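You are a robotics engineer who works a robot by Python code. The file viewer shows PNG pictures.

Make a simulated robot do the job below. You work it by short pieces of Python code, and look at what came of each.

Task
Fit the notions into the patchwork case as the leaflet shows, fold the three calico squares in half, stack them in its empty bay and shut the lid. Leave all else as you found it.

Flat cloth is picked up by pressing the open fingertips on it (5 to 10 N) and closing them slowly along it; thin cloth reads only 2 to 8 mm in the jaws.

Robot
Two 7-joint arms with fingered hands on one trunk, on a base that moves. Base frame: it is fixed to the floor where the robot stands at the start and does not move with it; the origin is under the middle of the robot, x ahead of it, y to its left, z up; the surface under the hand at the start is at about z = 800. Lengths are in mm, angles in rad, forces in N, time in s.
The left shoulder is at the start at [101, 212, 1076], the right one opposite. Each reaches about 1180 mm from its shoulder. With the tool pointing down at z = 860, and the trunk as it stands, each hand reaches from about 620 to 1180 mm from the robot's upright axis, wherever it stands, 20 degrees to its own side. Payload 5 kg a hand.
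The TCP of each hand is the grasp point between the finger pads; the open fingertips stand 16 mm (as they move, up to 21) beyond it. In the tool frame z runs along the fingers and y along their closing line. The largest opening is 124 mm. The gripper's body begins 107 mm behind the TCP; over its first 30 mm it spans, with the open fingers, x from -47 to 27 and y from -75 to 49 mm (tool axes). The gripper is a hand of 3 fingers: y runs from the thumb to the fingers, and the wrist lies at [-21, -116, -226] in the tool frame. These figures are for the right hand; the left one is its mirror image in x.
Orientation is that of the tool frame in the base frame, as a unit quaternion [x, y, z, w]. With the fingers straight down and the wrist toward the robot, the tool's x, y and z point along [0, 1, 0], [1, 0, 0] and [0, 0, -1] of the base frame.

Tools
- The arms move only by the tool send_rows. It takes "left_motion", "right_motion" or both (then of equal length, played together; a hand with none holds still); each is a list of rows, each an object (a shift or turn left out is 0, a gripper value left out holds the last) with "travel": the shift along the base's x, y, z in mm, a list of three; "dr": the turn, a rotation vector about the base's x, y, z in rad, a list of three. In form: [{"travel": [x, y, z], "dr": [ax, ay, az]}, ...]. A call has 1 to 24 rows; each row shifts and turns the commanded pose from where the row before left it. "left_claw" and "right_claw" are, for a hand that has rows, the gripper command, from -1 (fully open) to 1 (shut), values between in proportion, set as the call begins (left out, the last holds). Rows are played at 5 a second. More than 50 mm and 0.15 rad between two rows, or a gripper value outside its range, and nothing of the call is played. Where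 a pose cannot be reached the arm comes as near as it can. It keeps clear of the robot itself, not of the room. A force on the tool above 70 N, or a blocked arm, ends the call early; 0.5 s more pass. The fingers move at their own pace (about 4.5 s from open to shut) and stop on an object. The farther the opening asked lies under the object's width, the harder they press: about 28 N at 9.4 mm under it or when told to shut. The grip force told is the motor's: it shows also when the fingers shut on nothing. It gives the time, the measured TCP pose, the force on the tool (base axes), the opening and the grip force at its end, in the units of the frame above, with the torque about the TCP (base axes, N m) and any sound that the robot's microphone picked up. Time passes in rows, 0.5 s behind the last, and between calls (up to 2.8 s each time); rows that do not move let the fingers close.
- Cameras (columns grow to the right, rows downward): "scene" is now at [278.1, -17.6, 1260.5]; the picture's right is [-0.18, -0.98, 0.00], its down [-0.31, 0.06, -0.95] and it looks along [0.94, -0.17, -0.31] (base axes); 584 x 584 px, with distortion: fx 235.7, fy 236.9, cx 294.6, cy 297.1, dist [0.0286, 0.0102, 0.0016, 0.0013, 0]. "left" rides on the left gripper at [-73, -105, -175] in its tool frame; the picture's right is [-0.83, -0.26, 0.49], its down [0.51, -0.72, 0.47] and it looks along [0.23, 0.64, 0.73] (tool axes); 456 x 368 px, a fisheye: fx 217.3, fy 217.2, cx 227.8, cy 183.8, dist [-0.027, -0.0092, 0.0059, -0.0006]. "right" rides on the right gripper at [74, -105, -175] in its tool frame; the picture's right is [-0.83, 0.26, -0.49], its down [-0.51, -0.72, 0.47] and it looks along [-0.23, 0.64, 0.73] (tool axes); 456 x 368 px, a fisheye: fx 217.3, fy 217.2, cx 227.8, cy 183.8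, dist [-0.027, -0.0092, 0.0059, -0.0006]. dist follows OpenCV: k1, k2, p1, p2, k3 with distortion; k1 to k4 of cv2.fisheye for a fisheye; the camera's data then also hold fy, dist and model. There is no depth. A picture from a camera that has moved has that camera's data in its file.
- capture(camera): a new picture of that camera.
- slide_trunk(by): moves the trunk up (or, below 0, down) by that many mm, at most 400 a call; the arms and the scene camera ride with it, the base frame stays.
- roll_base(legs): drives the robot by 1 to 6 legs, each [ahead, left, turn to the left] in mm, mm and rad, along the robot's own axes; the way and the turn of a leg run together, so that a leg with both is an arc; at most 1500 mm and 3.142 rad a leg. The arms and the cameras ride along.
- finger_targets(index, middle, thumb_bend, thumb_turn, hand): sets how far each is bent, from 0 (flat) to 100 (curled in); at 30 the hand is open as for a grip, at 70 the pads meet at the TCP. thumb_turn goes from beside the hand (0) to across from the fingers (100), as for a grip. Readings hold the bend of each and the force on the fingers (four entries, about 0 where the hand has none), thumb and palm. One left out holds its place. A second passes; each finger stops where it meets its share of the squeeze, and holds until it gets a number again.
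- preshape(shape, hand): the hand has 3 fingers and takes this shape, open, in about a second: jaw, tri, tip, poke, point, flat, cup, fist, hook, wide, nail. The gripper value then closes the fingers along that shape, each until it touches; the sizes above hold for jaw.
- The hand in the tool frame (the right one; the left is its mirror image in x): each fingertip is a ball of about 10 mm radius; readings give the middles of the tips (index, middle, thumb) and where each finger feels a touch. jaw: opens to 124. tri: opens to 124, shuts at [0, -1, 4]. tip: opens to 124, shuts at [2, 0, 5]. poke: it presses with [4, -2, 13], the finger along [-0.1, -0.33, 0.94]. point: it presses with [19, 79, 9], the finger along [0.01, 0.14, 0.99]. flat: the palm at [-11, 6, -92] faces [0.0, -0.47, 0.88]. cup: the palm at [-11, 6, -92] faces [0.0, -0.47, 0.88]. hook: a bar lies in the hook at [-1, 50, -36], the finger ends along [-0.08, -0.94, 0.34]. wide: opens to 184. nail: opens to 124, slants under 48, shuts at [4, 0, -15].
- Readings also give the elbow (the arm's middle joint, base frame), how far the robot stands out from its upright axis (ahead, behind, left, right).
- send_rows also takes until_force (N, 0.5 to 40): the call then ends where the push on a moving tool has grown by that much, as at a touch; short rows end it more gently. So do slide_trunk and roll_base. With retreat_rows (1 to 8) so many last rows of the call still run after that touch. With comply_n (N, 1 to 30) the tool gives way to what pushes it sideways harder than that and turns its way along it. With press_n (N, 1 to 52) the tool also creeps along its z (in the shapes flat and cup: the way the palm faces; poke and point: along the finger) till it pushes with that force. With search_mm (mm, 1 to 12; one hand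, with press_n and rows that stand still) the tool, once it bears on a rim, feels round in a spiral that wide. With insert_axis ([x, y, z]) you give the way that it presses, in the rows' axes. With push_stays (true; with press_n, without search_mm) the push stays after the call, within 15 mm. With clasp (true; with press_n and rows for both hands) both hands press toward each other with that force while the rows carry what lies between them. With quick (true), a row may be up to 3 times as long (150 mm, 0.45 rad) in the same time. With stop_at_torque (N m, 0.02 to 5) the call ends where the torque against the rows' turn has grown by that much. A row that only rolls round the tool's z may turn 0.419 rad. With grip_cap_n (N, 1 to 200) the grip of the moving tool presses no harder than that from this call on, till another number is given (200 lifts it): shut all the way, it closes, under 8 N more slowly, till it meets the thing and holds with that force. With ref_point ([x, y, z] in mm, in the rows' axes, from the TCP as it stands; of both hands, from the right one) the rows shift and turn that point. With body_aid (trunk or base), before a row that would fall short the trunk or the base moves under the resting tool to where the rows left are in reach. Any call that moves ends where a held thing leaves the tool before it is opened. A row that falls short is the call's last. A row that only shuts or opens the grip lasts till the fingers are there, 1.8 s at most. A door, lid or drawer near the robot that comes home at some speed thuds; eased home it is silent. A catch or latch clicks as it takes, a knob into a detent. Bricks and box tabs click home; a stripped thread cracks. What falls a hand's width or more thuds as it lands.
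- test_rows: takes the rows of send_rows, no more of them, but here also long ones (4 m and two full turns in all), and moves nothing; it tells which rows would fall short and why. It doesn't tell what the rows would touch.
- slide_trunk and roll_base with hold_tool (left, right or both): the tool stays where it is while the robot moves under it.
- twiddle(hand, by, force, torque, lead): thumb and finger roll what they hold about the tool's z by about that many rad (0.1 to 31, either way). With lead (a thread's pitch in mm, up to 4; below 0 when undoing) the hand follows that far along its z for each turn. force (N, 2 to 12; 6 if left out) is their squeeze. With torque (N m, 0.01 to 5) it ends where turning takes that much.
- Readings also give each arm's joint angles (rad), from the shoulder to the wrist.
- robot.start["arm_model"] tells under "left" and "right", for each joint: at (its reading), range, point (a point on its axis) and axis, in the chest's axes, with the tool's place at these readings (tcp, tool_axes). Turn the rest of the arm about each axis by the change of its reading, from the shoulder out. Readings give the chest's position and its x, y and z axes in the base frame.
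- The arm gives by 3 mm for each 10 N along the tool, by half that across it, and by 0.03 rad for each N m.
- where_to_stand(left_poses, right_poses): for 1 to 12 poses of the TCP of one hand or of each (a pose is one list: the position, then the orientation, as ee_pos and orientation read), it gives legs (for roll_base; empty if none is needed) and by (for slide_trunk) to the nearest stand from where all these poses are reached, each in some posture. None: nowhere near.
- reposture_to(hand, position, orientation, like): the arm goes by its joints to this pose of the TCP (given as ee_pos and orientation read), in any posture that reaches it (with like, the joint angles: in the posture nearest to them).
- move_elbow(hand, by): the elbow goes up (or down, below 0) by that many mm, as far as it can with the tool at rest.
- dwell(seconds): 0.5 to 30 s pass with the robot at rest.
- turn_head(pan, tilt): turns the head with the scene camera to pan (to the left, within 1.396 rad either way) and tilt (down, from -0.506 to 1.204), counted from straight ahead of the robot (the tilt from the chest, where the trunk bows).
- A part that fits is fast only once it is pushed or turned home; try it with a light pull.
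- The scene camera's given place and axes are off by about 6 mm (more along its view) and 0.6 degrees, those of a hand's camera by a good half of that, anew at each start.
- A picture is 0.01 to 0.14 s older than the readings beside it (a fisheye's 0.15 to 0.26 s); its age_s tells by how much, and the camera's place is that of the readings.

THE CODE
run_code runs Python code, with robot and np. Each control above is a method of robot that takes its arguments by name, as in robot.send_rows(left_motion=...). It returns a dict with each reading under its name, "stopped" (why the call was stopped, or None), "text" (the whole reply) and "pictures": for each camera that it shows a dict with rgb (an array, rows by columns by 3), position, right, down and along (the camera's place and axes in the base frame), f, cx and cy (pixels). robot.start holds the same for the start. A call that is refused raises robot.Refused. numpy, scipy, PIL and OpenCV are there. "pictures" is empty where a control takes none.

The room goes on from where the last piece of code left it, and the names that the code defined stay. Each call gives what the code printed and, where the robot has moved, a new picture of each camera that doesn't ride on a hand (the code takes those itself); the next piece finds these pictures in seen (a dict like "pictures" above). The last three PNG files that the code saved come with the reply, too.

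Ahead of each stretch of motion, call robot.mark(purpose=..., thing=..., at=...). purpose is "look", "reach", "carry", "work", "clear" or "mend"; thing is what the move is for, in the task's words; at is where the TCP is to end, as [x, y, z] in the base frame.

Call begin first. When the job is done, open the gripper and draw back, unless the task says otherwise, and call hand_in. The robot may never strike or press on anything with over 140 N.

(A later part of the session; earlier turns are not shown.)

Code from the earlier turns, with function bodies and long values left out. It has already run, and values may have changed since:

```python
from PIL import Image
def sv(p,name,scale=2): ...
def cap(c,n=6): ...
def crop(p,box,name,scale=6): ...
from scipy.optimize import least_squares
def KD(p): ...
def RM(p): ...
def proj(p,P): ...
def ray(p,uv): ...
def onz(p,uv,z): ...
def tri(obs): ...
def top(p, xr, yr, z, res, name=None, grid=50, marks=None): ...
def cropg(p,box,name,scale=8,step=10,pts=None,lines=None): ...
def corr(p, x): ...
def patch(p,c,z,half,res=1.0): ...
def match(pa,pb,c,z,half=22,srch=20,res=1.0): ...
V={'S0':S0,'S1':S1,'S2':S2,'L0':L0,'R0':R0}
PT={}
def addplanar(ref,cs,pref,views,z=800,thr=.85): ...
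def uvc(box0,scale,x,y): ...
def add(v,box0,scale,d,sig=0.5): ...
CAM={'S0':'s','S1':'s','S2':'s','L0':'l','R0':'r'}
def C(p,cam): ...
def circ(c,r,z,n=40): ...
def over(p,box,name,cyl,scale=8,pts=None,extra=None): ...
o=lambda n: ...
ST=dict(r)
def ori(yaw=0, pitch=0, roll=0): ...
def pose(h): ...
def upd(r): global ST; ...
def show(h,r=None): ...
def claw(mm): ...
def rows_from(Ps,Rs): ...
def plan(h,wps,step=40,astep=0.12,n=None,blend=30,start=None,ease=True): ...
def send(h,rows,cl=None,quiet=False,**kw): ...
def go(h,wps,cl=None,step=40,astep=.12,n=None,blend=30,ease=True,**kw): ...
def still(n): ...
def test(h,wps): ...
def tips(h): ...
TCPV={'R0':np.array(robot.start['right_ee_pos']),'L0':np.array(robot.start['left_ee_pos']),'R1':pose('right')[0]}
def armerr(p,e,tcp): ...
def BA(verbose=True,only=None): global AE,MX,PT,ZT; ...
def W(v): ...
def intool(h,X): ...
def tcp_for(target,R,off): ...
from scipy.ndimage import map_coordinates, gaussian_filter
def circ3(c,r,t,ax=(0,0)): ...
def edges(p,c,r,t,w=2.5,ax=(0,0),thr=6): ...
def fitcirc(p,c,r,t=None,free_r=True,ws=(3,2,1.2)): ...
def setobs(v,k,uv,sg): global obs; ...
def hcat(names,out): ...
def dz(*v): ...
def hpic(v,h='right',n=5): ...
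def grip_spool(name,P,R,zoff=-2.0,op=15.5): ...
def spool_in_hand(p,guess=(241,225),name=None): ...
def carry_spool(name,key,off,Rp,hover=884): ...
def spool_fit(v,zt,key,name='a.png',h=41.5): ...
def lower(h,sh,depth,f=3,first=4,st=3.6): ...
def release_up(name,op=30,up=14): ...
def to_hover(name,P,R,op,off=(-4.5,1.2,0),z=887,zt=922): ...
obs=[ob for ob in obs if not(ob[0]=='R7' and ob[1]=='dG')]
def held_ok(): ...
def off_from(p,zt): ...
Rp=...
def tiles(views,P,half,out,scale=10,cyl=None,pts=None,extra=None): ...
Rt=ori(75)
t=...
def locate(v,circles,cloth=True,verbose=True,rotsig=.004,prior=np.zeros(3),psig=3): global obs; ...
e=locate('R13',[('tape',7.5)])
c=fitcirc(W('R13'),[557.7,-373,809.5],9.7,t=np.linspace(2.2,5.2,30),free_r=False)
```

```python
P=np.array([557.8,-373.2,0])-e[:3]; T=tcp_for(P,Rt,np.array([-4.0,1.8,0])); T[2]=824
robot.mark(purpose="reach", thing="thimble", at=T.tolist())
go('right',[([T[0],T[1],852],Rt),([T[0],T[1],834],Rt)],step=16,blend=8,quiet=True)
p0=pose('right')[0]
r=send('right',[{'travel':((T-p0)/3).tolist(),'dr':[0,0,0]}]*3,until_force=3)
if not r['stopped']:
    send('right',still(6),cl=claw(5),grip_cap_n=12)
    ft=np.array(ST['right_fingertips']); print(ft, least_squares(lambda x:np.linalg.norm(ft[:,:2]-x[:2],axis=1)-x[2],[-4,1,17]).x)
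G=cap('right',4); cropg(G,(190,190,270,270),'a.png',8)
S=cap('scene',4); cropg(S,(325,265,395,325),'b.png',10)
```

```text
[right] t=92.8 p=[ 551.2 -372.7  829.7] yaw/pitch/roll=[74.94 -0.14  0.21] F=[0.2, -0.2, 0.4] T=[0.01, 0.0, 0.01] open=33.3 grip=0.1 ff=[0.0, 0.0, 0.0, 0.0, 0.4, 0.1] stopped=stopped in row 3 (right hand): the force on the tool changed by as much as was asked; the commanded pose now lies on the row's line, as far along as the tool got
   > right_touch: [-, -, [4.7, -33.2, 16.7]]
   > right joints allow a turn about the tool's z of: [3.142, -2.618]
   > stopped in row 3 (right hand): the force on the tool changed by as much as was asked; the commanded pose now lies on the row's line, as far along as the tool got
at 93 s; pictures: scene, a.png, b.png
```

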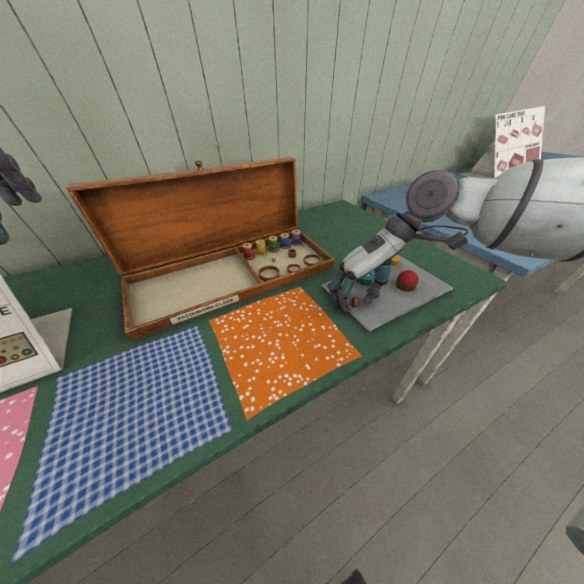

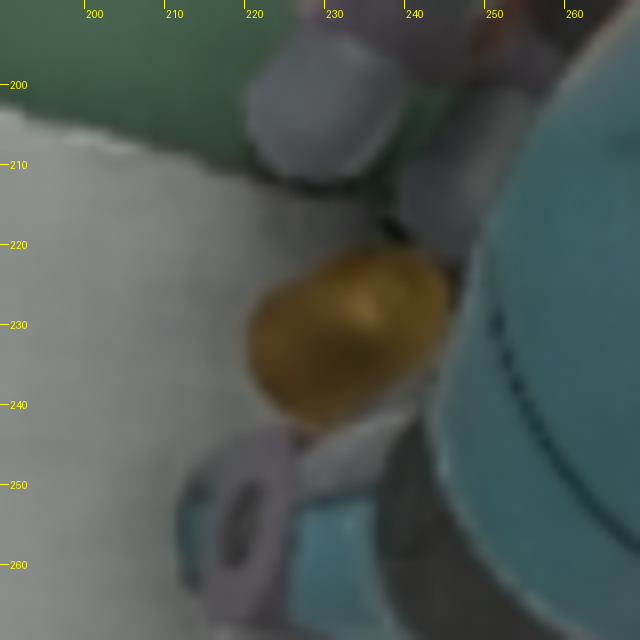

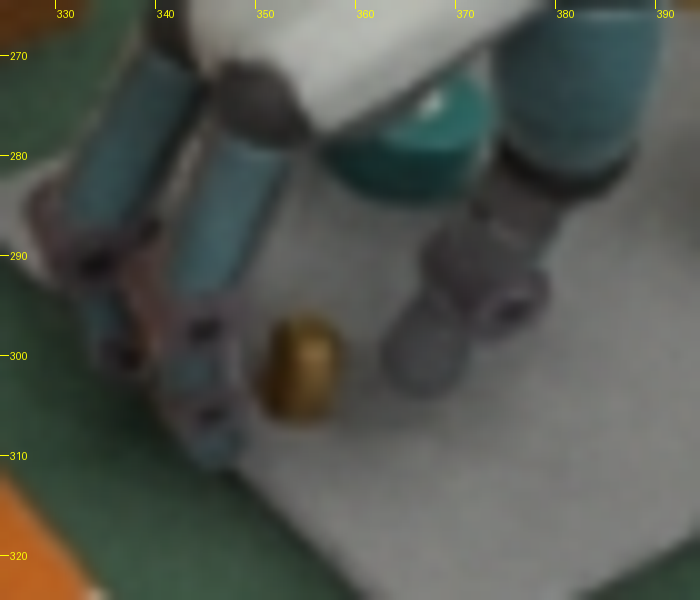

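```python
V['R14']=G; CAM['R14']='r'; TCPV['R14']=pose('right')[0]
q13=C(V['R13'],'r'); q14=C(G,'r')
print(ST['right_fingertips'])
c13=fitcirc(q13,onz(q13,(206,243),806),9.7,t=np.linspace(2.2,5.2,30),free_r=False)
for zb in(806,809,813):
    c14=fitcirc(q14,onz(q14,(229.3,233),zb),9.7,t=np.linspace(2.2,5.2,30),free_r=False); print(zb,c14,intool('right',c14[0]))
print(tri([(q13,proj(q13,c13[0])),(q14,proj(q14,c14[0]))]))
e14=locate('R14',[('tape',8.05)])
cropg(G,(0,0,456,368),'a.png',3,pts=proj(q14,tips('right')))
```

```text
[[9.5, 26.8, 4.8], [-16.6, 27.5, 4.4], [0.0, -29.4, 4.3]]
806 (array([ 560.9 , -368.91,  806.  ]), 9.7, np.float64(0.11593317175996219), 28) [-8.48  6.24 23.65]
809 (array([ 559.44, -370.12,  809.  ]), 9.7, np.float64(0.12871002002260884), 28) [-7.37  4.69 20.66]
813 (array([ 557.58, -371.78,  813.  ]), 9.7, np.float64(0.12312985944564661), 30) [-5.98  2.59 16.67]
(array([ 536.98, -388.03,  851.07]), [array([0.1, 0.2]), array([-0.1, -0.2])])
R14 arm err [-0.1169 -2.3335 -2.3992  0.0025  0.0002 -0.0055] 27
{'tape': [-0.1, -0.1]}
at 93 s; pictures: a.png
```

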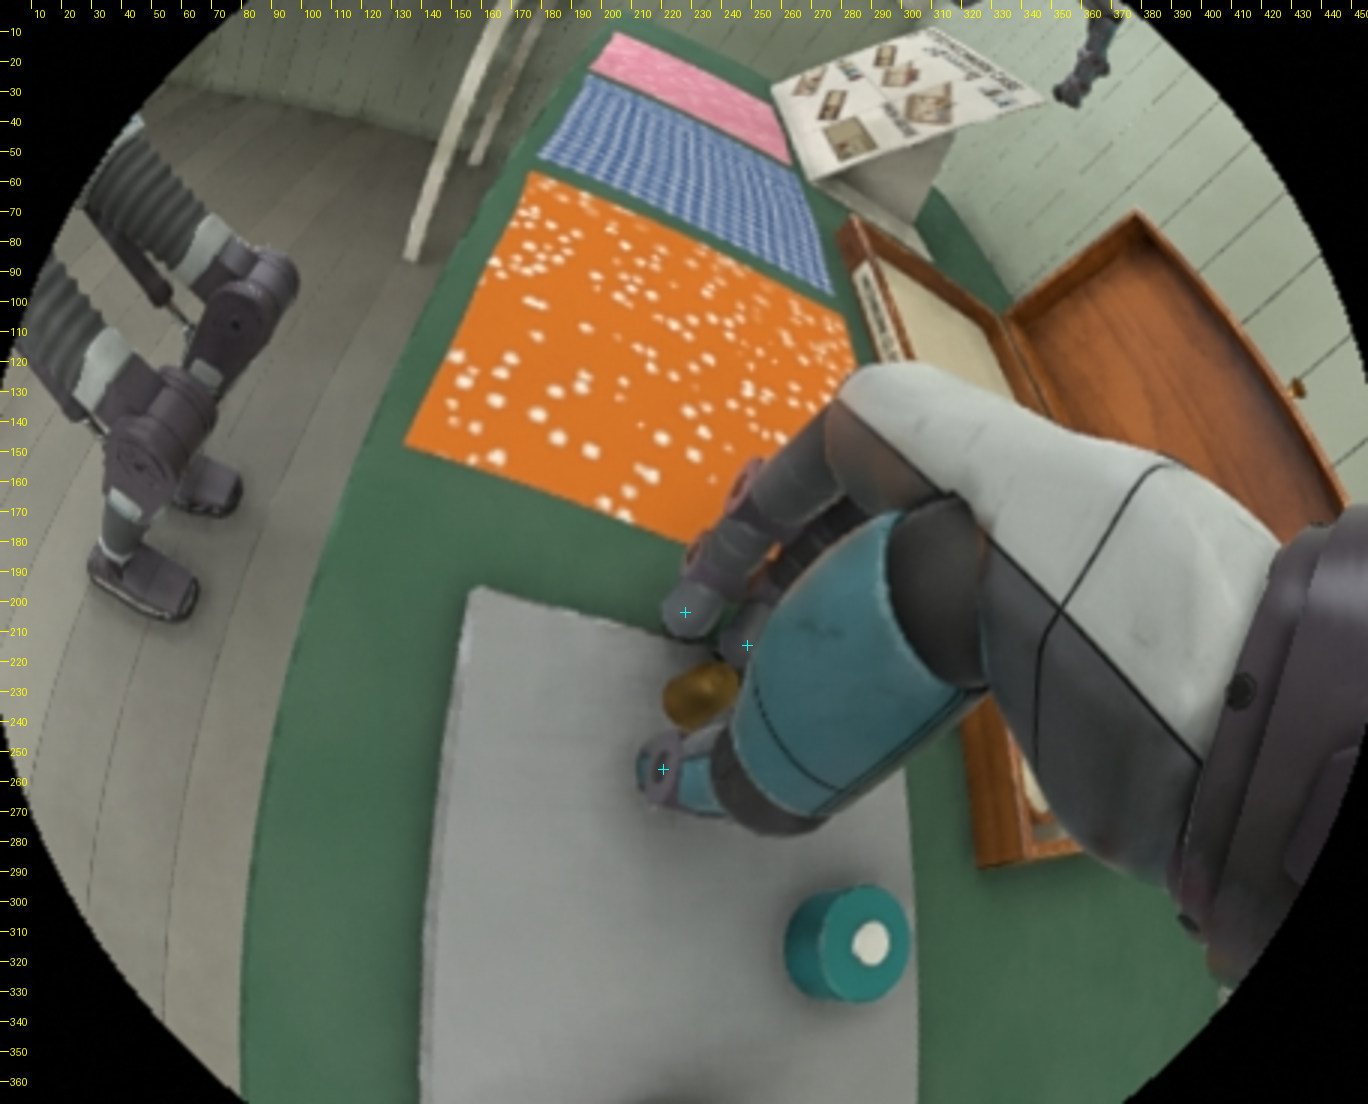

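```python
p0,R0_=pose('right'); T=p0+R0_.apply([-2.3,0.3,-1.0])
robot.mark(purpose="reach", thing="thimble", at=T.tolist())
send('right',[{'travel':(T-p0).tolist(),'dr':[0,0,0]}]+still(6),cl=claw(5),grip_cap_n=12)
def tipcirc():
    ft=np.array(ST['right_fingertips']); c=least_squares(lambda x:np.linalg.norm(ft[:,:2]-x[:2],axis=1)-x[2],[-4,1,17]).x; print(ft.tolist(),'circle',c); return c
tc=tipcirc()
G=cap('right',4); cropg(G,(190,190,270,270),'a.png',8)
S=cap('scene',4); cropg(S,(325,265,395,325),'b.png',10)
```

```text
[right] t=94.3 p=[ 553.9 -373.   830.7] yaw/pitch/roll=[74.94 -0.14  0.21] F=[0.0, -0.2, -0.1] T=[0.03, 0.01, 0.01] open=12.5 grip=8.6 ff=[3.9, 4.1, 0.0, 0.0, 5.8, 0.0] stopped=None
   > left_mean force: [0.04, 0.2, 0.16]
   > right_mean force: [-0.07, -0.1, -0.02]
   > right_touch: [[2.8, 6.3, 3.9], [-10.9, 9.2, 3.6], [-1.9, -6.6, 4.0]]
   > right joints allow a turn about the tool's z of: [3.142, -2.618]
[[9.6, 12.5, 4.3], [-15.8, 15.5, 4.8], [-0.2, -15.3, 3.2]] circle [-4.53  1.86 17.69]
at 94 s; pictures: scene, a.png, b.png
```

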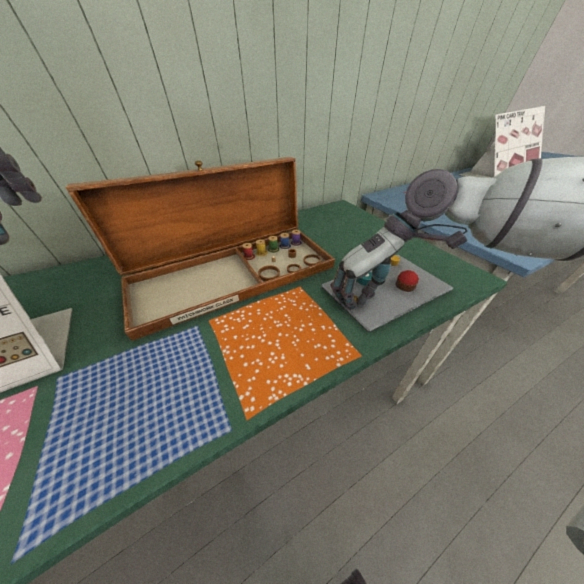

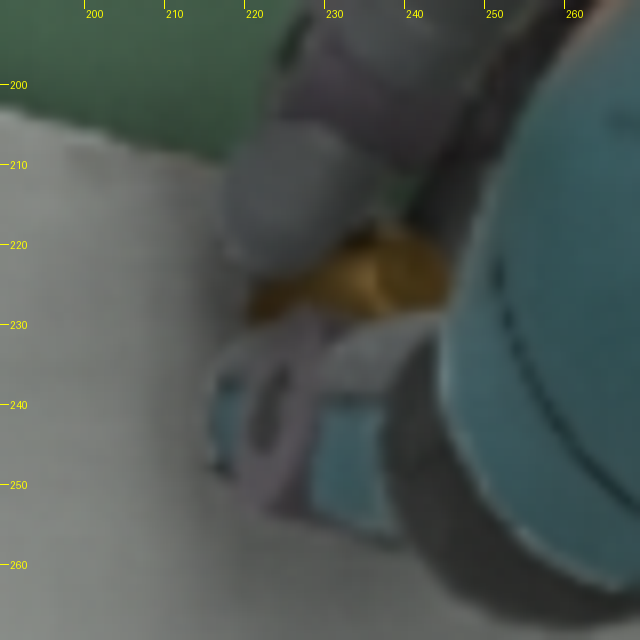

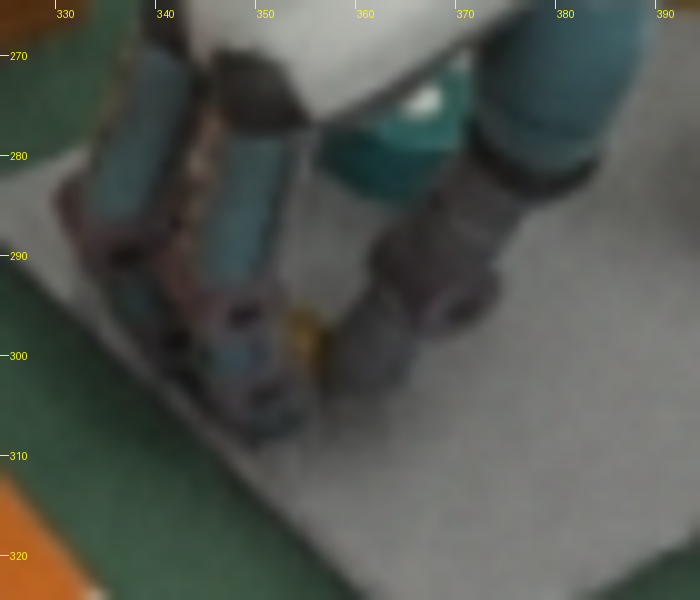

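```python
EC=np.array([-1.0,0,-2.3]); offT=np.array([-4.1,2.4,0])
T=tcp_for(PT['post']-EC,Rt,offT); T[2]=853
robot.mark(purpose="carry", thing="thimble", at=[T[0],T[1],829])
p0=pose('right')[0]
rows=plan('right',[([p0[0],p0[1],915],Rt),([T[0]-10,T[1]-3,905],Rt),(T,Rt)],blend=35,step=38)+still(1)
send('right',rows); tc=tipcirc(); print(ST['right_elbow'])
hpic('R15')
over(C(V['R15'],'r'),(60,60,400,368),'a.png',[(831.3,-278.6,5.7,807.6,821),(830.9,-342.5,8.9,825.4,825.4)],4,pts=tips('right'))
```

```text
[right] t=97.5 p=[ 827.7 -279.5  853. ] yaw/pitch/roll=[74.94  0.45  0.06] F=[0.0, 0.1, 0.0] T=[-0.03, 0.02, 0.01] open=9.9 grip=8.2 ff=[4.6, 5.4, 0.0, 0.1, 6.5, 0.0] stopped=None
   > right_touch: [[2.9, 8.0, 4.5], [-10.6, 9.6, 5.0], [-1.4, -7.2, 2.8]]
   > right joints allow a turn about the tool's z of: [3.665, -2.094]
[[7.9, 11.9, 5.1], [-15.8, 15.5, 4.8], [-0.2, -15.3, 3.2]] circle [-5.85  1.19 17.43]
[416.1, -565.1, 994.9]
at 97 s; pictures: scene, a.png
```

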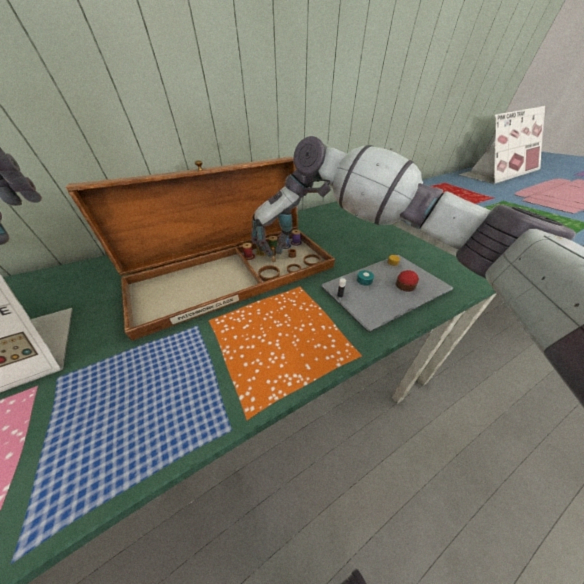

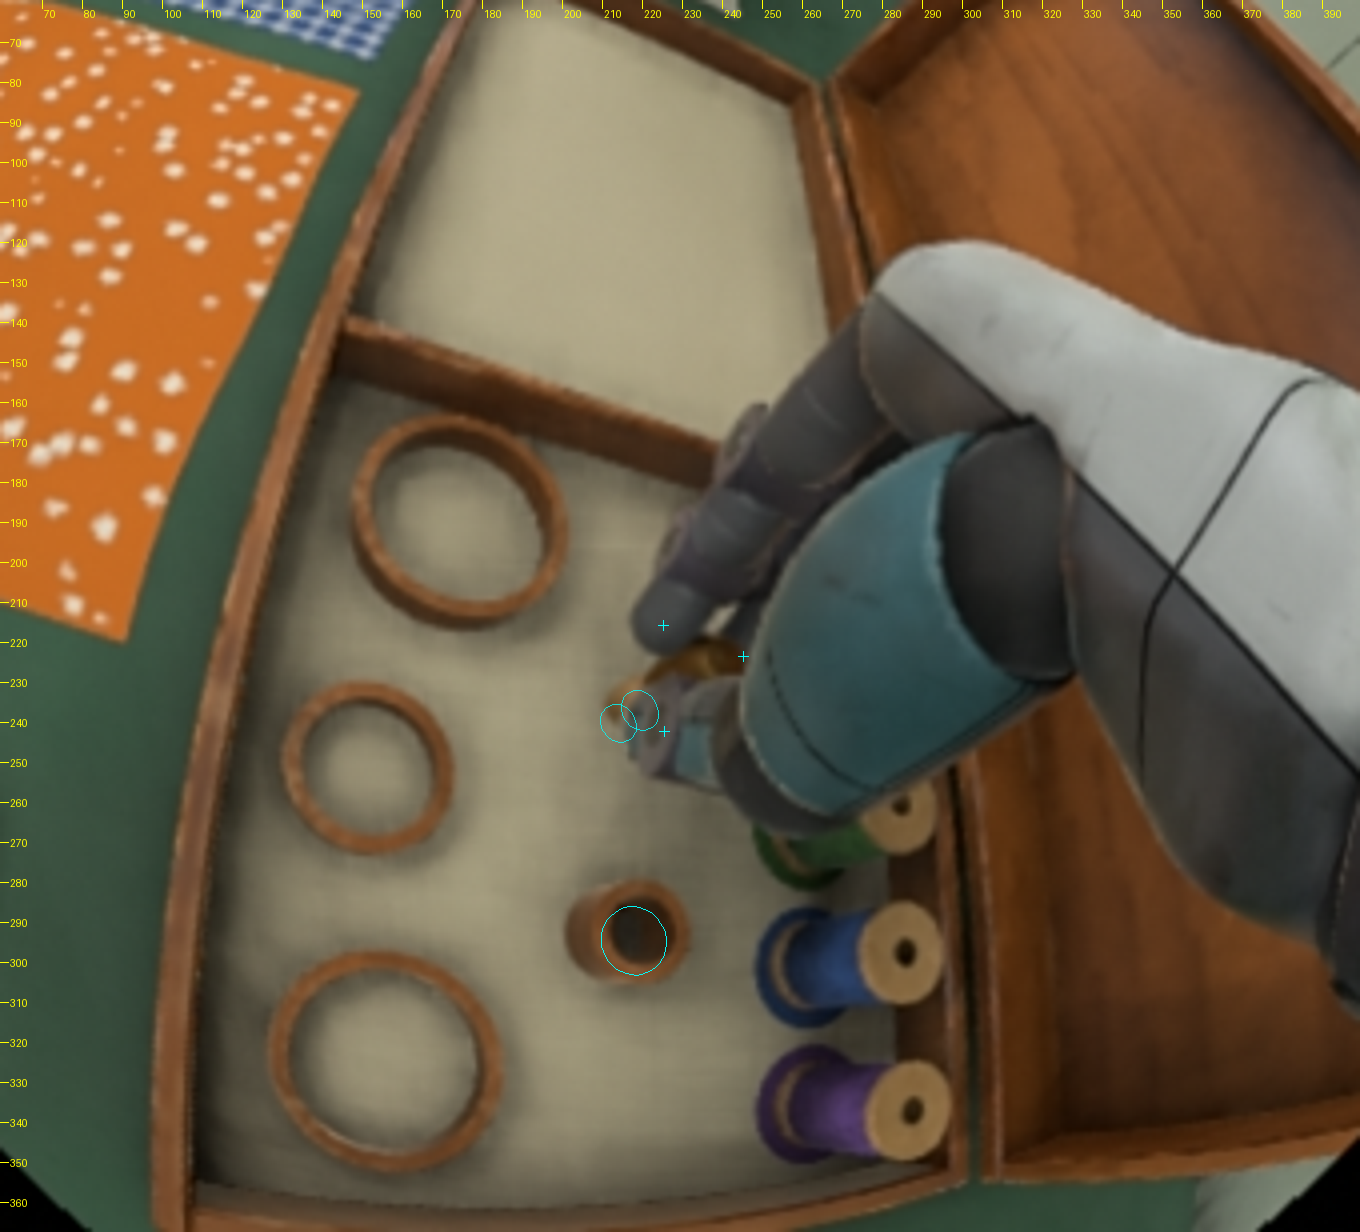

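```python
q=C(V['R15'],'r')
RZ=817.5
g={'rA':(onz(q,(174.5,187.5),RZ),28),'rB':(onz(q,(152.5,251),RZ),18),'rC':(onz(q,(157,324.5),RZ),24.5)}
print(g)
RO={}
for k,(c,rr) in g.items():
    for v in('R3','R6','R8','R12','R9','R7','R0'):
        u=proj(W(v),circ3(c,rr,np.linspace(0,6.28,20)))
        if u[:,1].max()>364: continue
        a=fitcirc(W(v),c,rr+2,ws=(3,2,1.2)); print(k,v,a[0],round(a[1],2),round(a[2],2),a[3])
tiles(['R3','R8','R12','R15'],g['rA'][0],36,'a.png',5,cyl=[(c[0],c[1],rr+d,RZ,RZ) for c,rr in g.values() for d in(0,4)])
```

```text
{'rA': (array([ 773.43, -232.45,  817.5 ]), 28), 'rB': (array([ 762.71, -308.8 ,  817.5 ]), 18), 'rC': (array([ 775.1 , -379.35,  817.5 ]), 24.5)}
rA R3 [ 774.34 -233.42  817.5 ] 29.43 0.17 44
rA R6 [ 774.77 -233.93  817.5 ] 29.47 0.25 46
rA R8 [ 774.24 -234.2   817.5 ] 29.3 0.21 45
rA R12 [ 774.68 -234.59  817.5 ] 29.31 0.21 46
rA R9 [ 774.03 -233.53  817.5 ] 29.52 0.3 55
rA R7 [ 775.2  -235.27  817.5 ] 30.61 0.24 53
rA R0 [ 774.12 -238.87  817.5 ] 29.01 0.22 53
rB R3 [ 761.19 -309.39  817.5 ] 19.01 0.25 45
rB R6 [ 764.75 -309.6   817.5 ] 19.67 0.39 40
rB R8 [ 762.66 -307.43  817.5 ] 19.71 0.23 48
rB R9 [ 759.81 -312.97  817.5 ] 20.77 0.14 48
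rB R7 [ 760.57 -309.65  817.5 ] 18.36 0.18 40
rB R0 [ 760.55 -308.61  817.5 ] 19.08 0.13 55
rC R3 [ 776.   -381.61  817.5 ] 24.82 0.26 41
rC R6 [ 773.89 -378.21  817.5 ] 26.21 0.11 49
rC R9 [ 774.42 -380.64  817.5 ] 24.9 0.23 52
rC R7 [ 781.44 -379.62  817.5 ] 29.03 0.21 19
rC R0 [ 773.61 -378.04  817.5 ] 24.51 0.21 51
at 97 s; pictures: a.png
```

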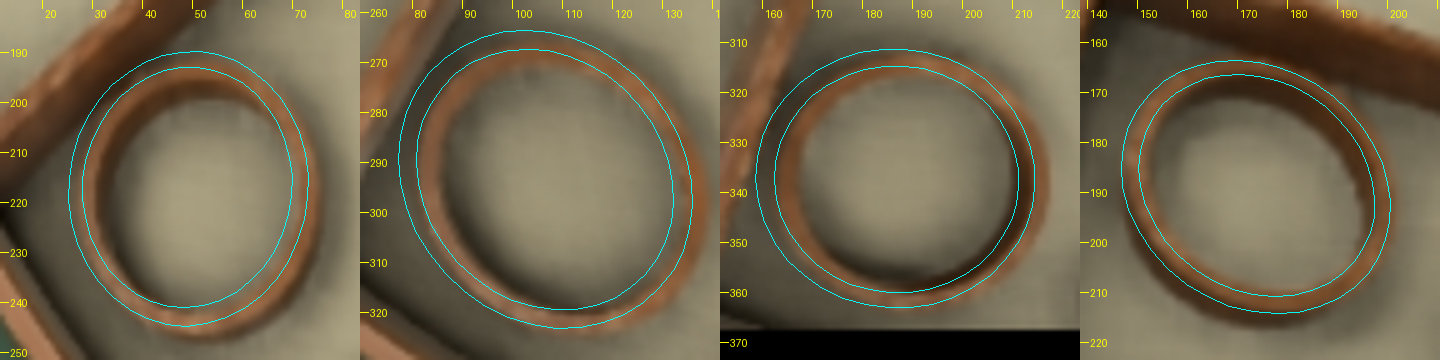

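```python
ZF=807.6
def wood(p):
    im=p['rgb'].astype(np.float32); return (im[...,0]-im[...,1])/(im.sum(-1)+10)
def ring_pts(p,g,t):
    x,y,ri,ro,zt=g; cam=np.array(p['position']); d=np.array([cam[0]-x,cam[1]-y]); 
    near=(np.cos(t)*d[0]+np.sin(t)*d[1])>0
    u=np.stack([np.cos(t),np.sin(t)],-1)
    O=np.c_[np.array([x,y])+ro*u,np.where(near,ZF,zt)]
    I=np.c_[np.array([x,y])+ri*u,np.where(near,zt,ZF)]
    return O,I,u
def ring_edges(p,g,w=2.5,inner=True,outer=True):
    t=np.linspace(0,2*np.pi,48,endpoint=False); O,I,u=ring_pts(p,g,t); Wd=wood(p); out=[]
    for which,P,sg in(([(0,O,1)] if outer else [])+([(1,I,-1)] if inner else [])):
        uv=proj(p,P); tg=proj(p,P+np.c_[-u[:,1],u[:,0],0*t]*.01)-uv; tg/=np.linalg.norm(tg,axis=1)[:,None]; nr=np.stack([tg[:,1],-tg[:,0]],-1)
        rad=proj(p,P+np.c_[u,0*t]*.01*sg)-uv; nr*=np.sign((nr*rad).sum(1))[:,None]
        s=np.arange(-w,w+.01,.1); Q=uv[:,None]+nr[:,None]*s[None,:,None]
        pr=map_coordinates(Wd,[Q[...,1],Q[...,0]],order=1,mode='constant',cval=0.1)
        rgb=np.stack([map_coordinates(p['rgb'][...,k].astype(float),[Q[...,1],Q[...,0]],order=1) for k in range(3)],-1)
        for i in range(len(t)):
            hi=pr[i].argmax()
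            if pr[i,hi]<.11: continue
            lo=hi+pr[i,hi:].argmin()
            if pr[i,lo]>.05 or pr[i,lo]<0: continue
            a=(rgb[i,hi:lo+1]-rgb[i,hi])@(rgb[i,lo]-rgb[i,hi])/max(np.sum((rgb[i,lo]-rgb[i,hi])**2),1)
            k=np.argmax(a>.5); 
            if k==0: continue
            ss=s[hi+k-1]+.1*(.5-a[k-1])/(a[k]-a[k-1])
            out.append((which,t[i],uv[i]+nr[i]*ss,nr[i]))
    return out
def ring_res(p,g,ed):
    if not ed: return np.zeros(0)
    t=np.array([e[1] for e in ed]); O,I,u=ring_pts(p,g,t); P=np.where(np.array([e[0] for e in ed])[:,None]==0,O,I)
    return ((proj(p,P)-np.array([e[2] for e in ed]))*np.array([e[3] for e in ed])).sum(1)
RG={'rA':np.array([774.5,-235,27.3,31.3,818]),'rB':np.array([761.5,-310,17,21,816]),'rC':np.array([775.5,-381,23.5,27.5,816]),'so':np.array([830.9,-342.5,8.9,13,825.4]),'po':np.array([831.3,-278.6,1,5.7,820])}
for k in('rA','rB','rC','so'):
    vs=['R3','R6','R8','R10','R12','R9','R7','R5']
    for w in(4,3,2.5):
        ED={v:ring_edges(W(v),RG[k],w,inner=k[0]=='r') for v in vs}
        s=least_squares(lambda g:np.concatenate([ring_res(W(v),g,ED[v]) for v in vs]+[(g-RG[k])*.01]),RG[k],loss='cauchy',f_scale=.3); RG[k]=s.x
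    print(k,RG[k],np.median(np.abs(s.fun)).round(2),[len(ED[v]) for v in vs])
def locate_rings(v,prior,keys=('rA','rB','rC','so'),circles=()):
    q=C(V[v],CAM[v]); e=np.r_[prior,0,0,0]; e0=e.copy(); pa=np.array([3,3,3,.004,.004,.004])
    for w in(4,3,2.5):
        qq=armerr(q,e,TCPV[v]); ED={k:ring_edges(qq,RG[k],w,inner=k[0]=='r') for k in keys}
        s=least_squares(lambda e:np.concatenate([ring_res(armerr(q,e,TCPV[v]),RG[k],ED[k])/.6 for k in keys]+[(e-e0)/pa]),e,loss='cauchy',x_scale=pa); e=s.x
    AE[v]=e
    with np.printoptions(precision=4): print(v,'arm err',e,{k:len(ED[k]) for k in keys},np.median(np.abs(s.fun)).round(2))
    return e
e=locate_rings('R15',EC)
def ringcyl(): return [(g[0],g[1],rr,ZF,g[4]) for k,g in RG.items() for rr in((g[2],g[3]) if k!='po' else (g[3],))]
p0,R0_=pose('right'); Xt=p0+e[:3]+R0_.apply(offT); print('thimble axis',Xt,'shift',(PT['post']-Xt)[:2])
over(W('R15'),(115,150,275,360),'a.png',ringcyl()+[(Xt[0],Xt[1],9.7,Xt[2]-17.7,Xt[2]-17.7),(Xt[0],Xt[1],7,Xt[2]+4,Xt[2]+4)],6)
tiles(['R3','R8','R12','R9'],(831,-279,816),14,'b.png',12,cyl=[(831.3,-278.6,5.7,807.6,820)])
```

```text
rA [ 774.07 -236.48   26.84   31.67  817.18] 0.24 [82, 84, 88, 96, 93, 69, 75, 63]
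rB [ 761.99 -311.21   16.72   21.58  813.84] 0.21 [82, 84, 96, 73, 64, 81, 47, 73]
rC [ 773.76 -382.29   22.75   27.65  814.59] 0.21 [95, 90, 78, 55, 55, 85, 0, 78]
so [ 831.21 -342.25    8.9    12.96  823.41] 0.23 [48, 39, 48, 48, 48, 48, 0, 41]
R15 arm err [-0.0519 -2.6622 -3.9439  0.0041 -0.0026 -0.0061] {'rA': 87, 'rB': 95, 'rC': 96, 'so': 46} 0.36
thimble axis [ 832.23 -280.91  849.07] shift [-0.93  2.31]
at 97 s; pictures: a.png, b.png
```

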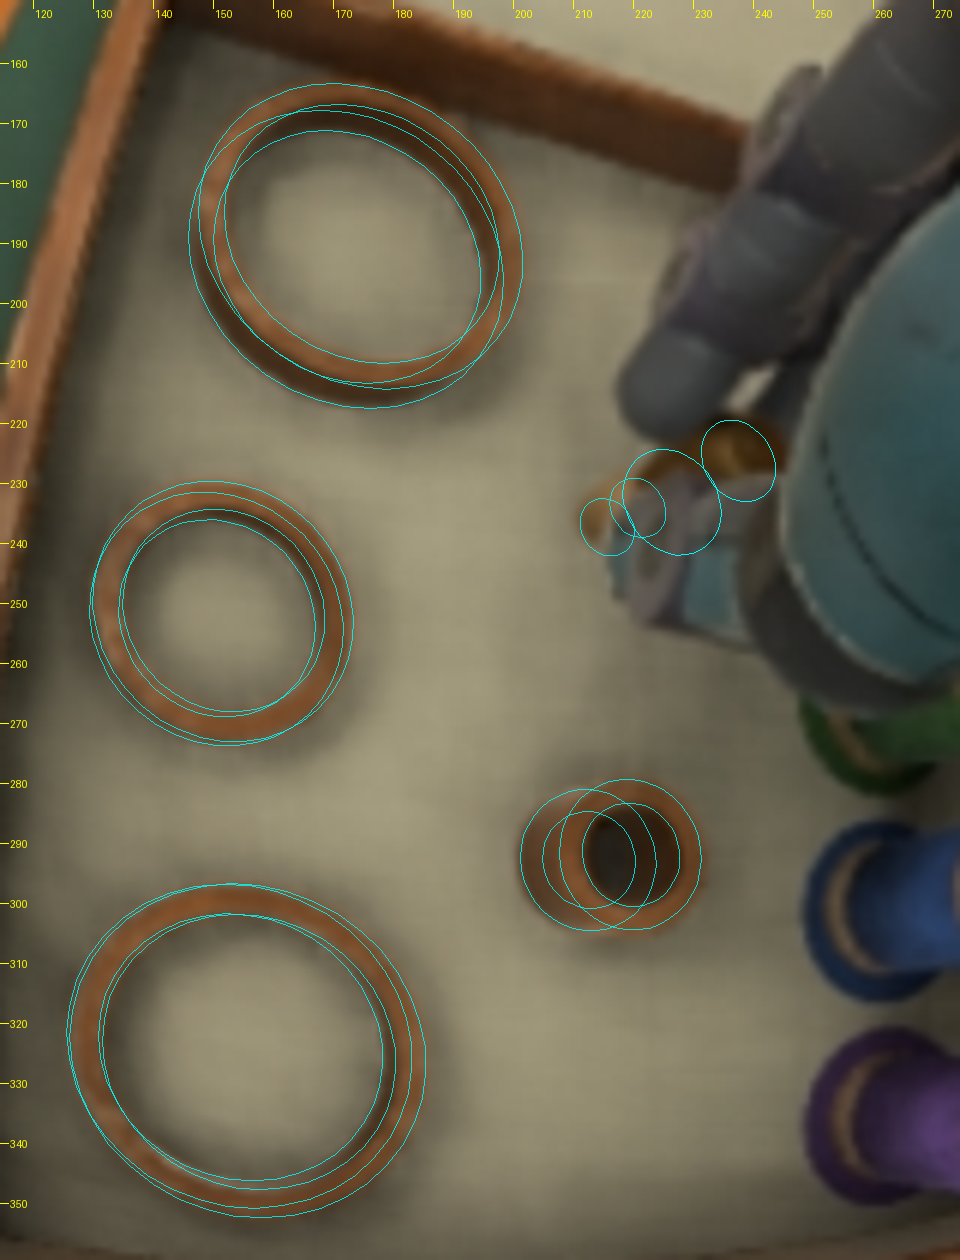

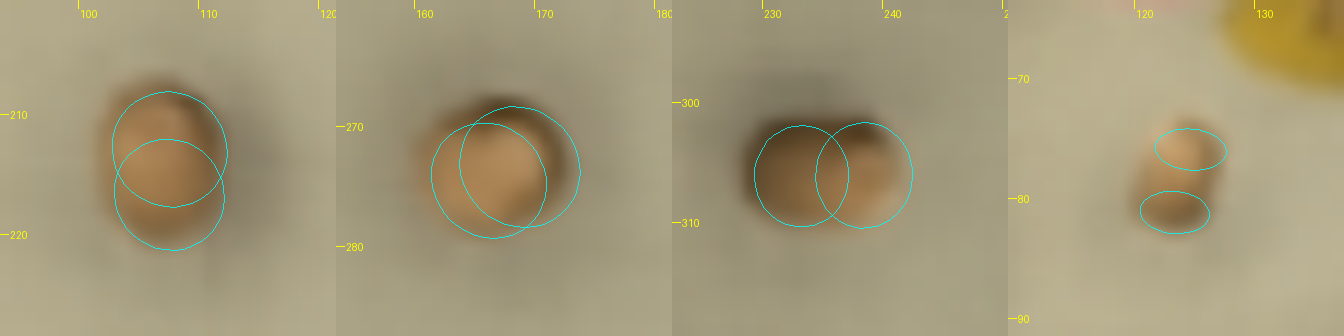

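```python
PT['post']=np.array([831.3,-277.6,807.6]); RG['po'][:2]=[831.3,-277.6]
r=lower('right',np.array([-1.0,2.6]),28,f=3); tc=tipcirc()
G=cap('right',3); cropg(G,(180,190,270,280),'a.png',7)
```

```text
[right] t=99.2 p=[ 826.2 -277.2  842.7] yaw/pitch/roll=[74.94  0.34  0.05] F=[-0.5, -0.5, 0.1] T=[0.01, -0.01, -0.01] open=10.4 grip=10.7 ff=[4.2, 6.2, 0.0, 0.1, 8.5, 0.1] stopped=stopped in row 6 (right hand): the force on the tool changed by as much as was asked; the commanded pose now lies on the row's line, as far along as the tool got
   > right_touch: [[2.6, 7.0, 4.2], [-11.2, 8.7, 4.2], [-3.6, -6.6, 2.6]]
   > right joints allow a turn about the tool's z of: [3.665, -2.269]
   > stopped in row 6 (right hand): the force on the tool changed by as much as was asked; the commanded pose now lies on the row's line, as far along as the tool got
[[8.5, 11.4, 3.9], [-15.8, 15.5, 4.8], [-0.2, -15.3, 3.2]] circle [-5.71  1.26 17.45]
at 99 s; pictures: scene, a.png
```

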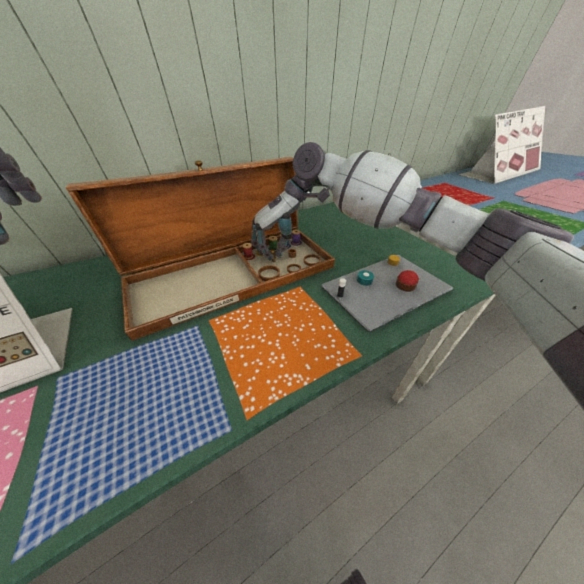

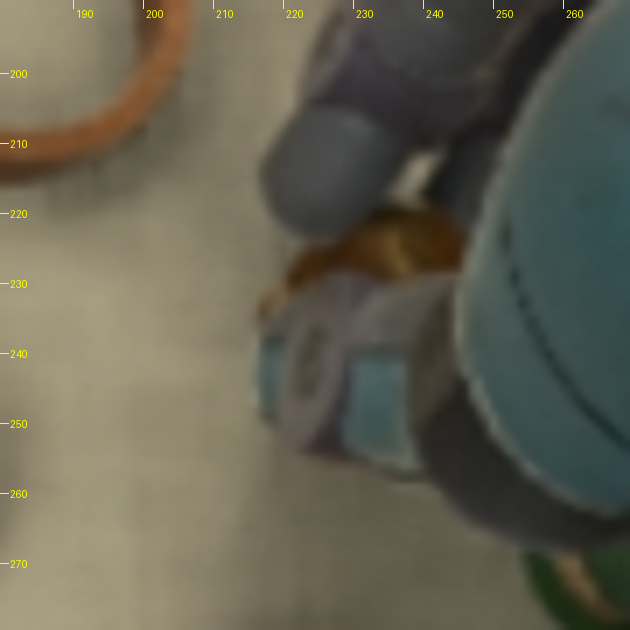

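```python
robot.mark(purpose="work", thing="thimble", at=[824.2,-278.7,829])
r=send('right',[{'travel':[-2,-1.5,0.3],'dr':[0,0,0]}]+dz(-1,-2,-3,-3,-3,-3,-2),until_force=3); tc=tipcirc()
G=cap('right',3); cropg(G,(180,190,270,280),'a.png',7)
```

```text
[right] t=101.5 p=[ 824.3 -278.9  829.4] yaw/pitch/roll=[74.94  0.45  0.06] F=[0.0, -0.2, 0.3] T=[0.01, -0.01, 0.0] open=11.4 grip=11.5 ff=[4.6, 7.3, 0.0, 0.0, 8.9, 0.0] stopped=stopped in row 8 (right hand): the force on the tool changed by as much as was asked; the commanded pose now lies on the row's line, as far along as the tool got
   > right_touch: [[2.9, 6.8, 4.0], [-10.7, 9.8, 3.8], [-1.5, -7.5, 3.1]]
   > right joints allow a turn about the tool's z of: [3.665, -2.269]
   > stopped in row 8 (right hand): the force on the tool changed by as much as was asked; the commanded pose now lies on the row's line, as far along as the tool got
[[8.5, 11.4, 3.9], [-14.2, 15.0, 4.5], [-0.2, -15.3, 3.2]] circle [-4.79  0.96 16.9 ]
at 101 s; pictures: scene, a.png
```

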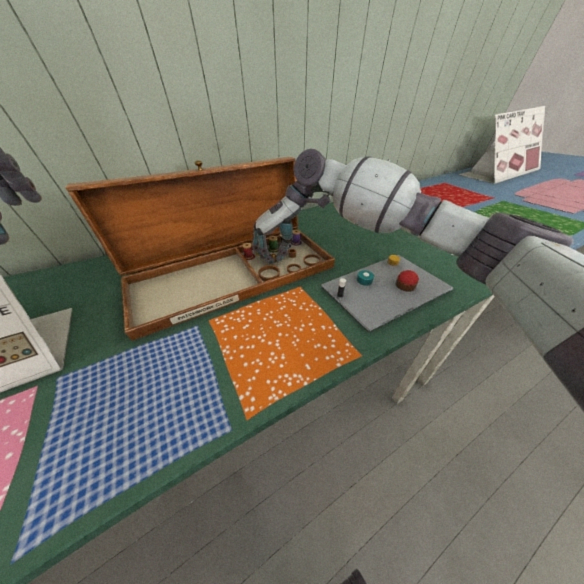

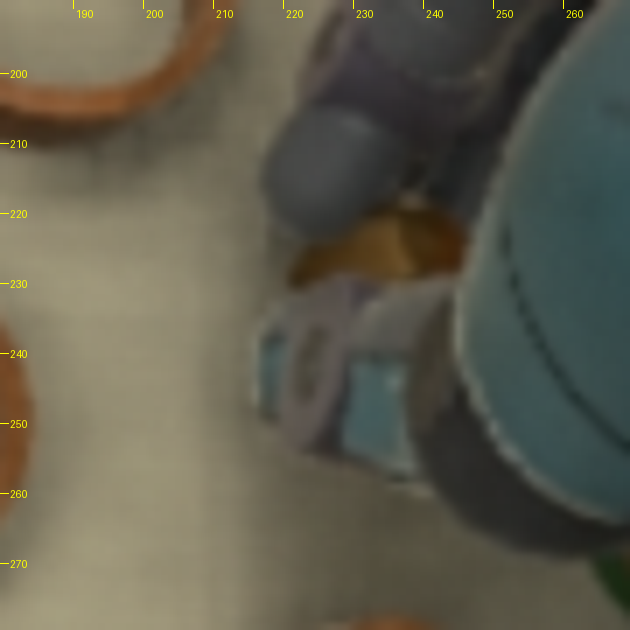

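```python
def to_hover(name,P,R,op,off=(-4.5,1.2,0),z=887,zt=922,step=40):
    T=tcp_for(P,R,np.array(off,float)); T[2]=z
    robot.mark(purpose="reach", thing=name, at=[T[0],T[1],float(P[2])])
    p0,R0_=pose('right'); d=(p0-T)[:2]; d=d/np.linalg.norm(d)*20
    send('right',plan('right',[([p0[0]-2,p0[1],zt],R0_),([T[0]+d[0],T[1]+d[1],zt],R),(T,R)],blend=35,step=step)+still(1),cl=claw(op))
p0=pose('right')[0]
robot.mark(purpose="clear", thing="thimble", at=(p0+[0,0,20]).tolist())
send('right',dz(0.5,0.5,1,5,13),cl=claw(26),quiet=True)
ET=np.array([0,-2.3,-2.6])
to_hover('needle case',PT['ncap']-ET,Rt,32,off=(-4.2,2.2,0),z=892,zt=912)
hpic('R16'); e=locate('R16',[('tape',8.05)],prior=ET,psig=2)
for v in('R1','R5','R7','R9','R16'):
    print(v,fitcirc(W(v),PT['ncap'],8,ws=(2,1.2,1)))
tiles(['R16','R5','R7','R9'],(602.2,-362,836),26,'a.png',7,cyl=[(602.2,-362,7.2,809.5,809.5),(602.2,-362,8.1,843,860.3)])
S=cap('scene',4); cropg(S,(230,220,340,290),'b.png',9)
```

```text
[right] t=106.3 p=[ 597.5 -361.2  891.4] yaw/pitch/roll=[74.83 -0.23 -0.03] F=[-0.2, 0.0, -0.1] T=[0.01, -0.03, 0.0] open=30.2 grip=0.1 ff=[0.0, 0.0, 0.0, 0.1, 0.0, 0.0] stopped=None
   > right joints allow a turn about the tool's z of: [3.316, -2.618]
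R16 arm err [ 0.6027 -2.3343 -2.3893  0.0037 -0.0013 -0.0051] 32
{'tape': [-0.1, -0.1]}
R1 (array([ 601.55, -362.65,  860.31]), np.float64(8.157889631052832), np.float64(0.10368251521510927), 59)
R5 (array([ 601.67, -362.04,  860.31]), np.float64(8.329655849287871), np.float64(0.1503327775646174), 58)
R7 (array([ 602.71, -361.64,  860.31]), np.float64(7.371376461496744), np.float64(0.23964346106840523), 50)
R9 (array([ 601.79, -362.1 ,  860.31]), np.float64(7.990605424355728), np.float64(0.1056085175558463), 54)
R16 (array([ 602.64, -361.79,  860.31]), np.float64(7.211654707061864), np.float64(0.10399198553492608), 47)
at 106 s; pictures: scene, a.png, b.png
```

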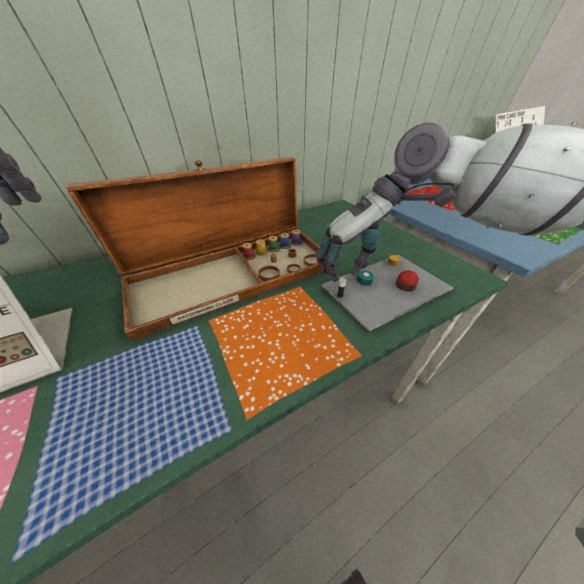

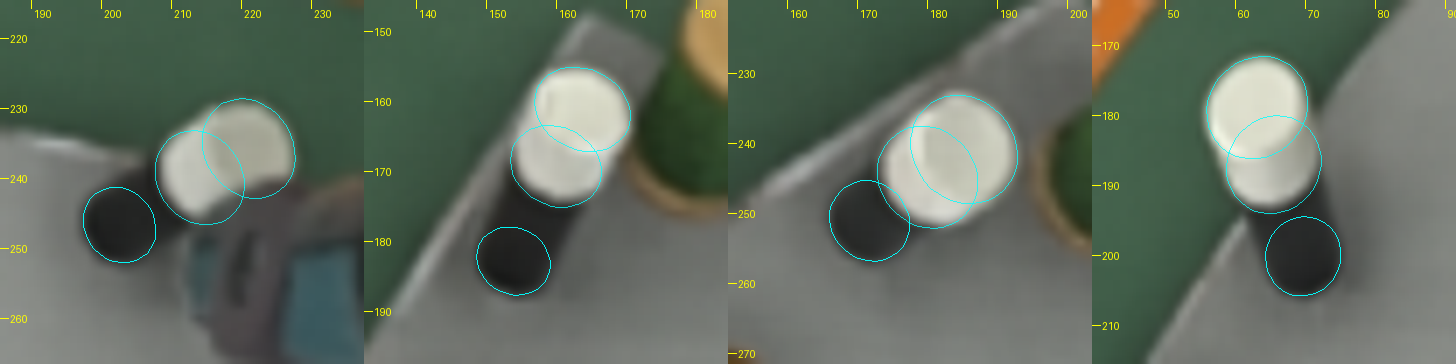

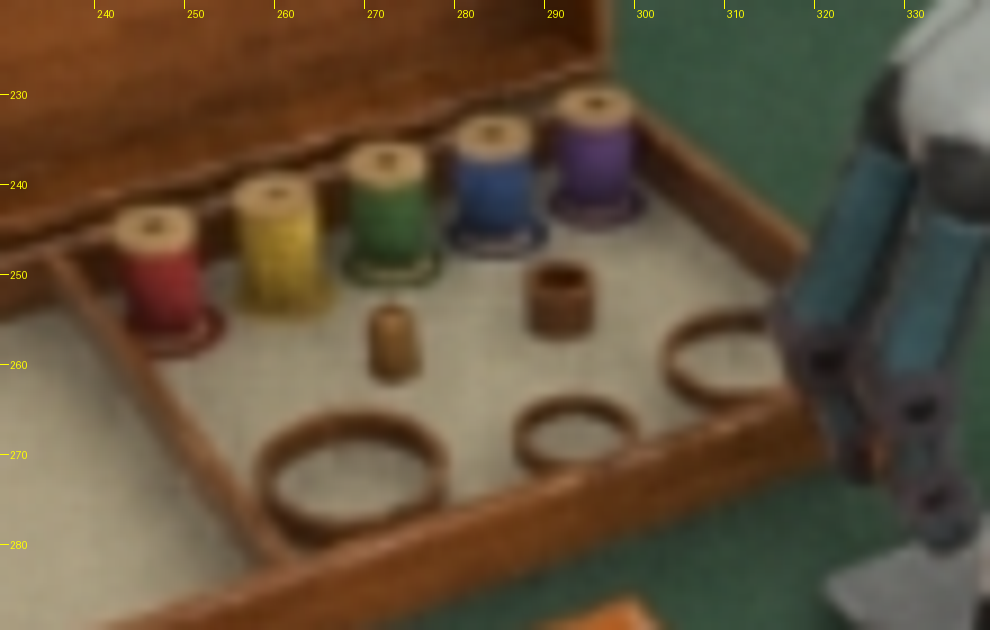

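```python
P=np.array([602.1,-362,860.3])-e[:3]; T=tcp_for(P,Rt,np.array([-4.3,3.0,0])); T[2]=P[2]-4.7
robot.mark(purpose="reach", thing="needle case", at=T.tolist())
go('right',[([T[0],T[1],876],Rt),(T,Rt)],step=14,blend=6,quiet=True)
G0=cap('right',3)
send('right',still(6),cl=claw(3.5),grip_cap_n=12); tc=tipcirc()
G=cap('right',4)
p0,R0_=pose('right')
tiles([C(G0,'r'),C(G,'r')],(P[0],P[1],840),32,'a.png',10,cyl=[(P[0],P[1],7.2,P[2]-50.8,P[2]-50.8),(P[0],P[1],8.1,P[2]-17.3,P[2])])
S=cap('scene',4); cropg(S,(310,245,380,305),'b.png',10)
```

```text
[right] t=109.6 p=[ 596.7 -361.4  858.9] yaw/pitch/roll=[75.41 -0.23 -0.03] F=[-0.1, 0.0, 0.0] T=[-0.01, -0.01, 0.0] open=7.0 grip=7.8 ff=[4.0, 6.0, 0.0, 0.0, 5.3, 0.0] stopped=None
   > left_mean force: [-0.16, 0.03, 0.05]
   > right_mean force: [-0.08, 0.01, 0.09]
   > right_touch: [[2.0, 6.1, 4.2], [-9.4, 9.2, 3.7], [-2.7, -4.1, 2.9]]
   > right joints allow a turn about the tool's z of: [3.316, -2.618]
[[8.6, 8.5, 4.0], [-15.6, 14.4, 4.2], [0.1, -12.6, 2.9]] circle [-5.79  2.04 15.78]
at 110 s; pictures: scene, a.png, b.png
```

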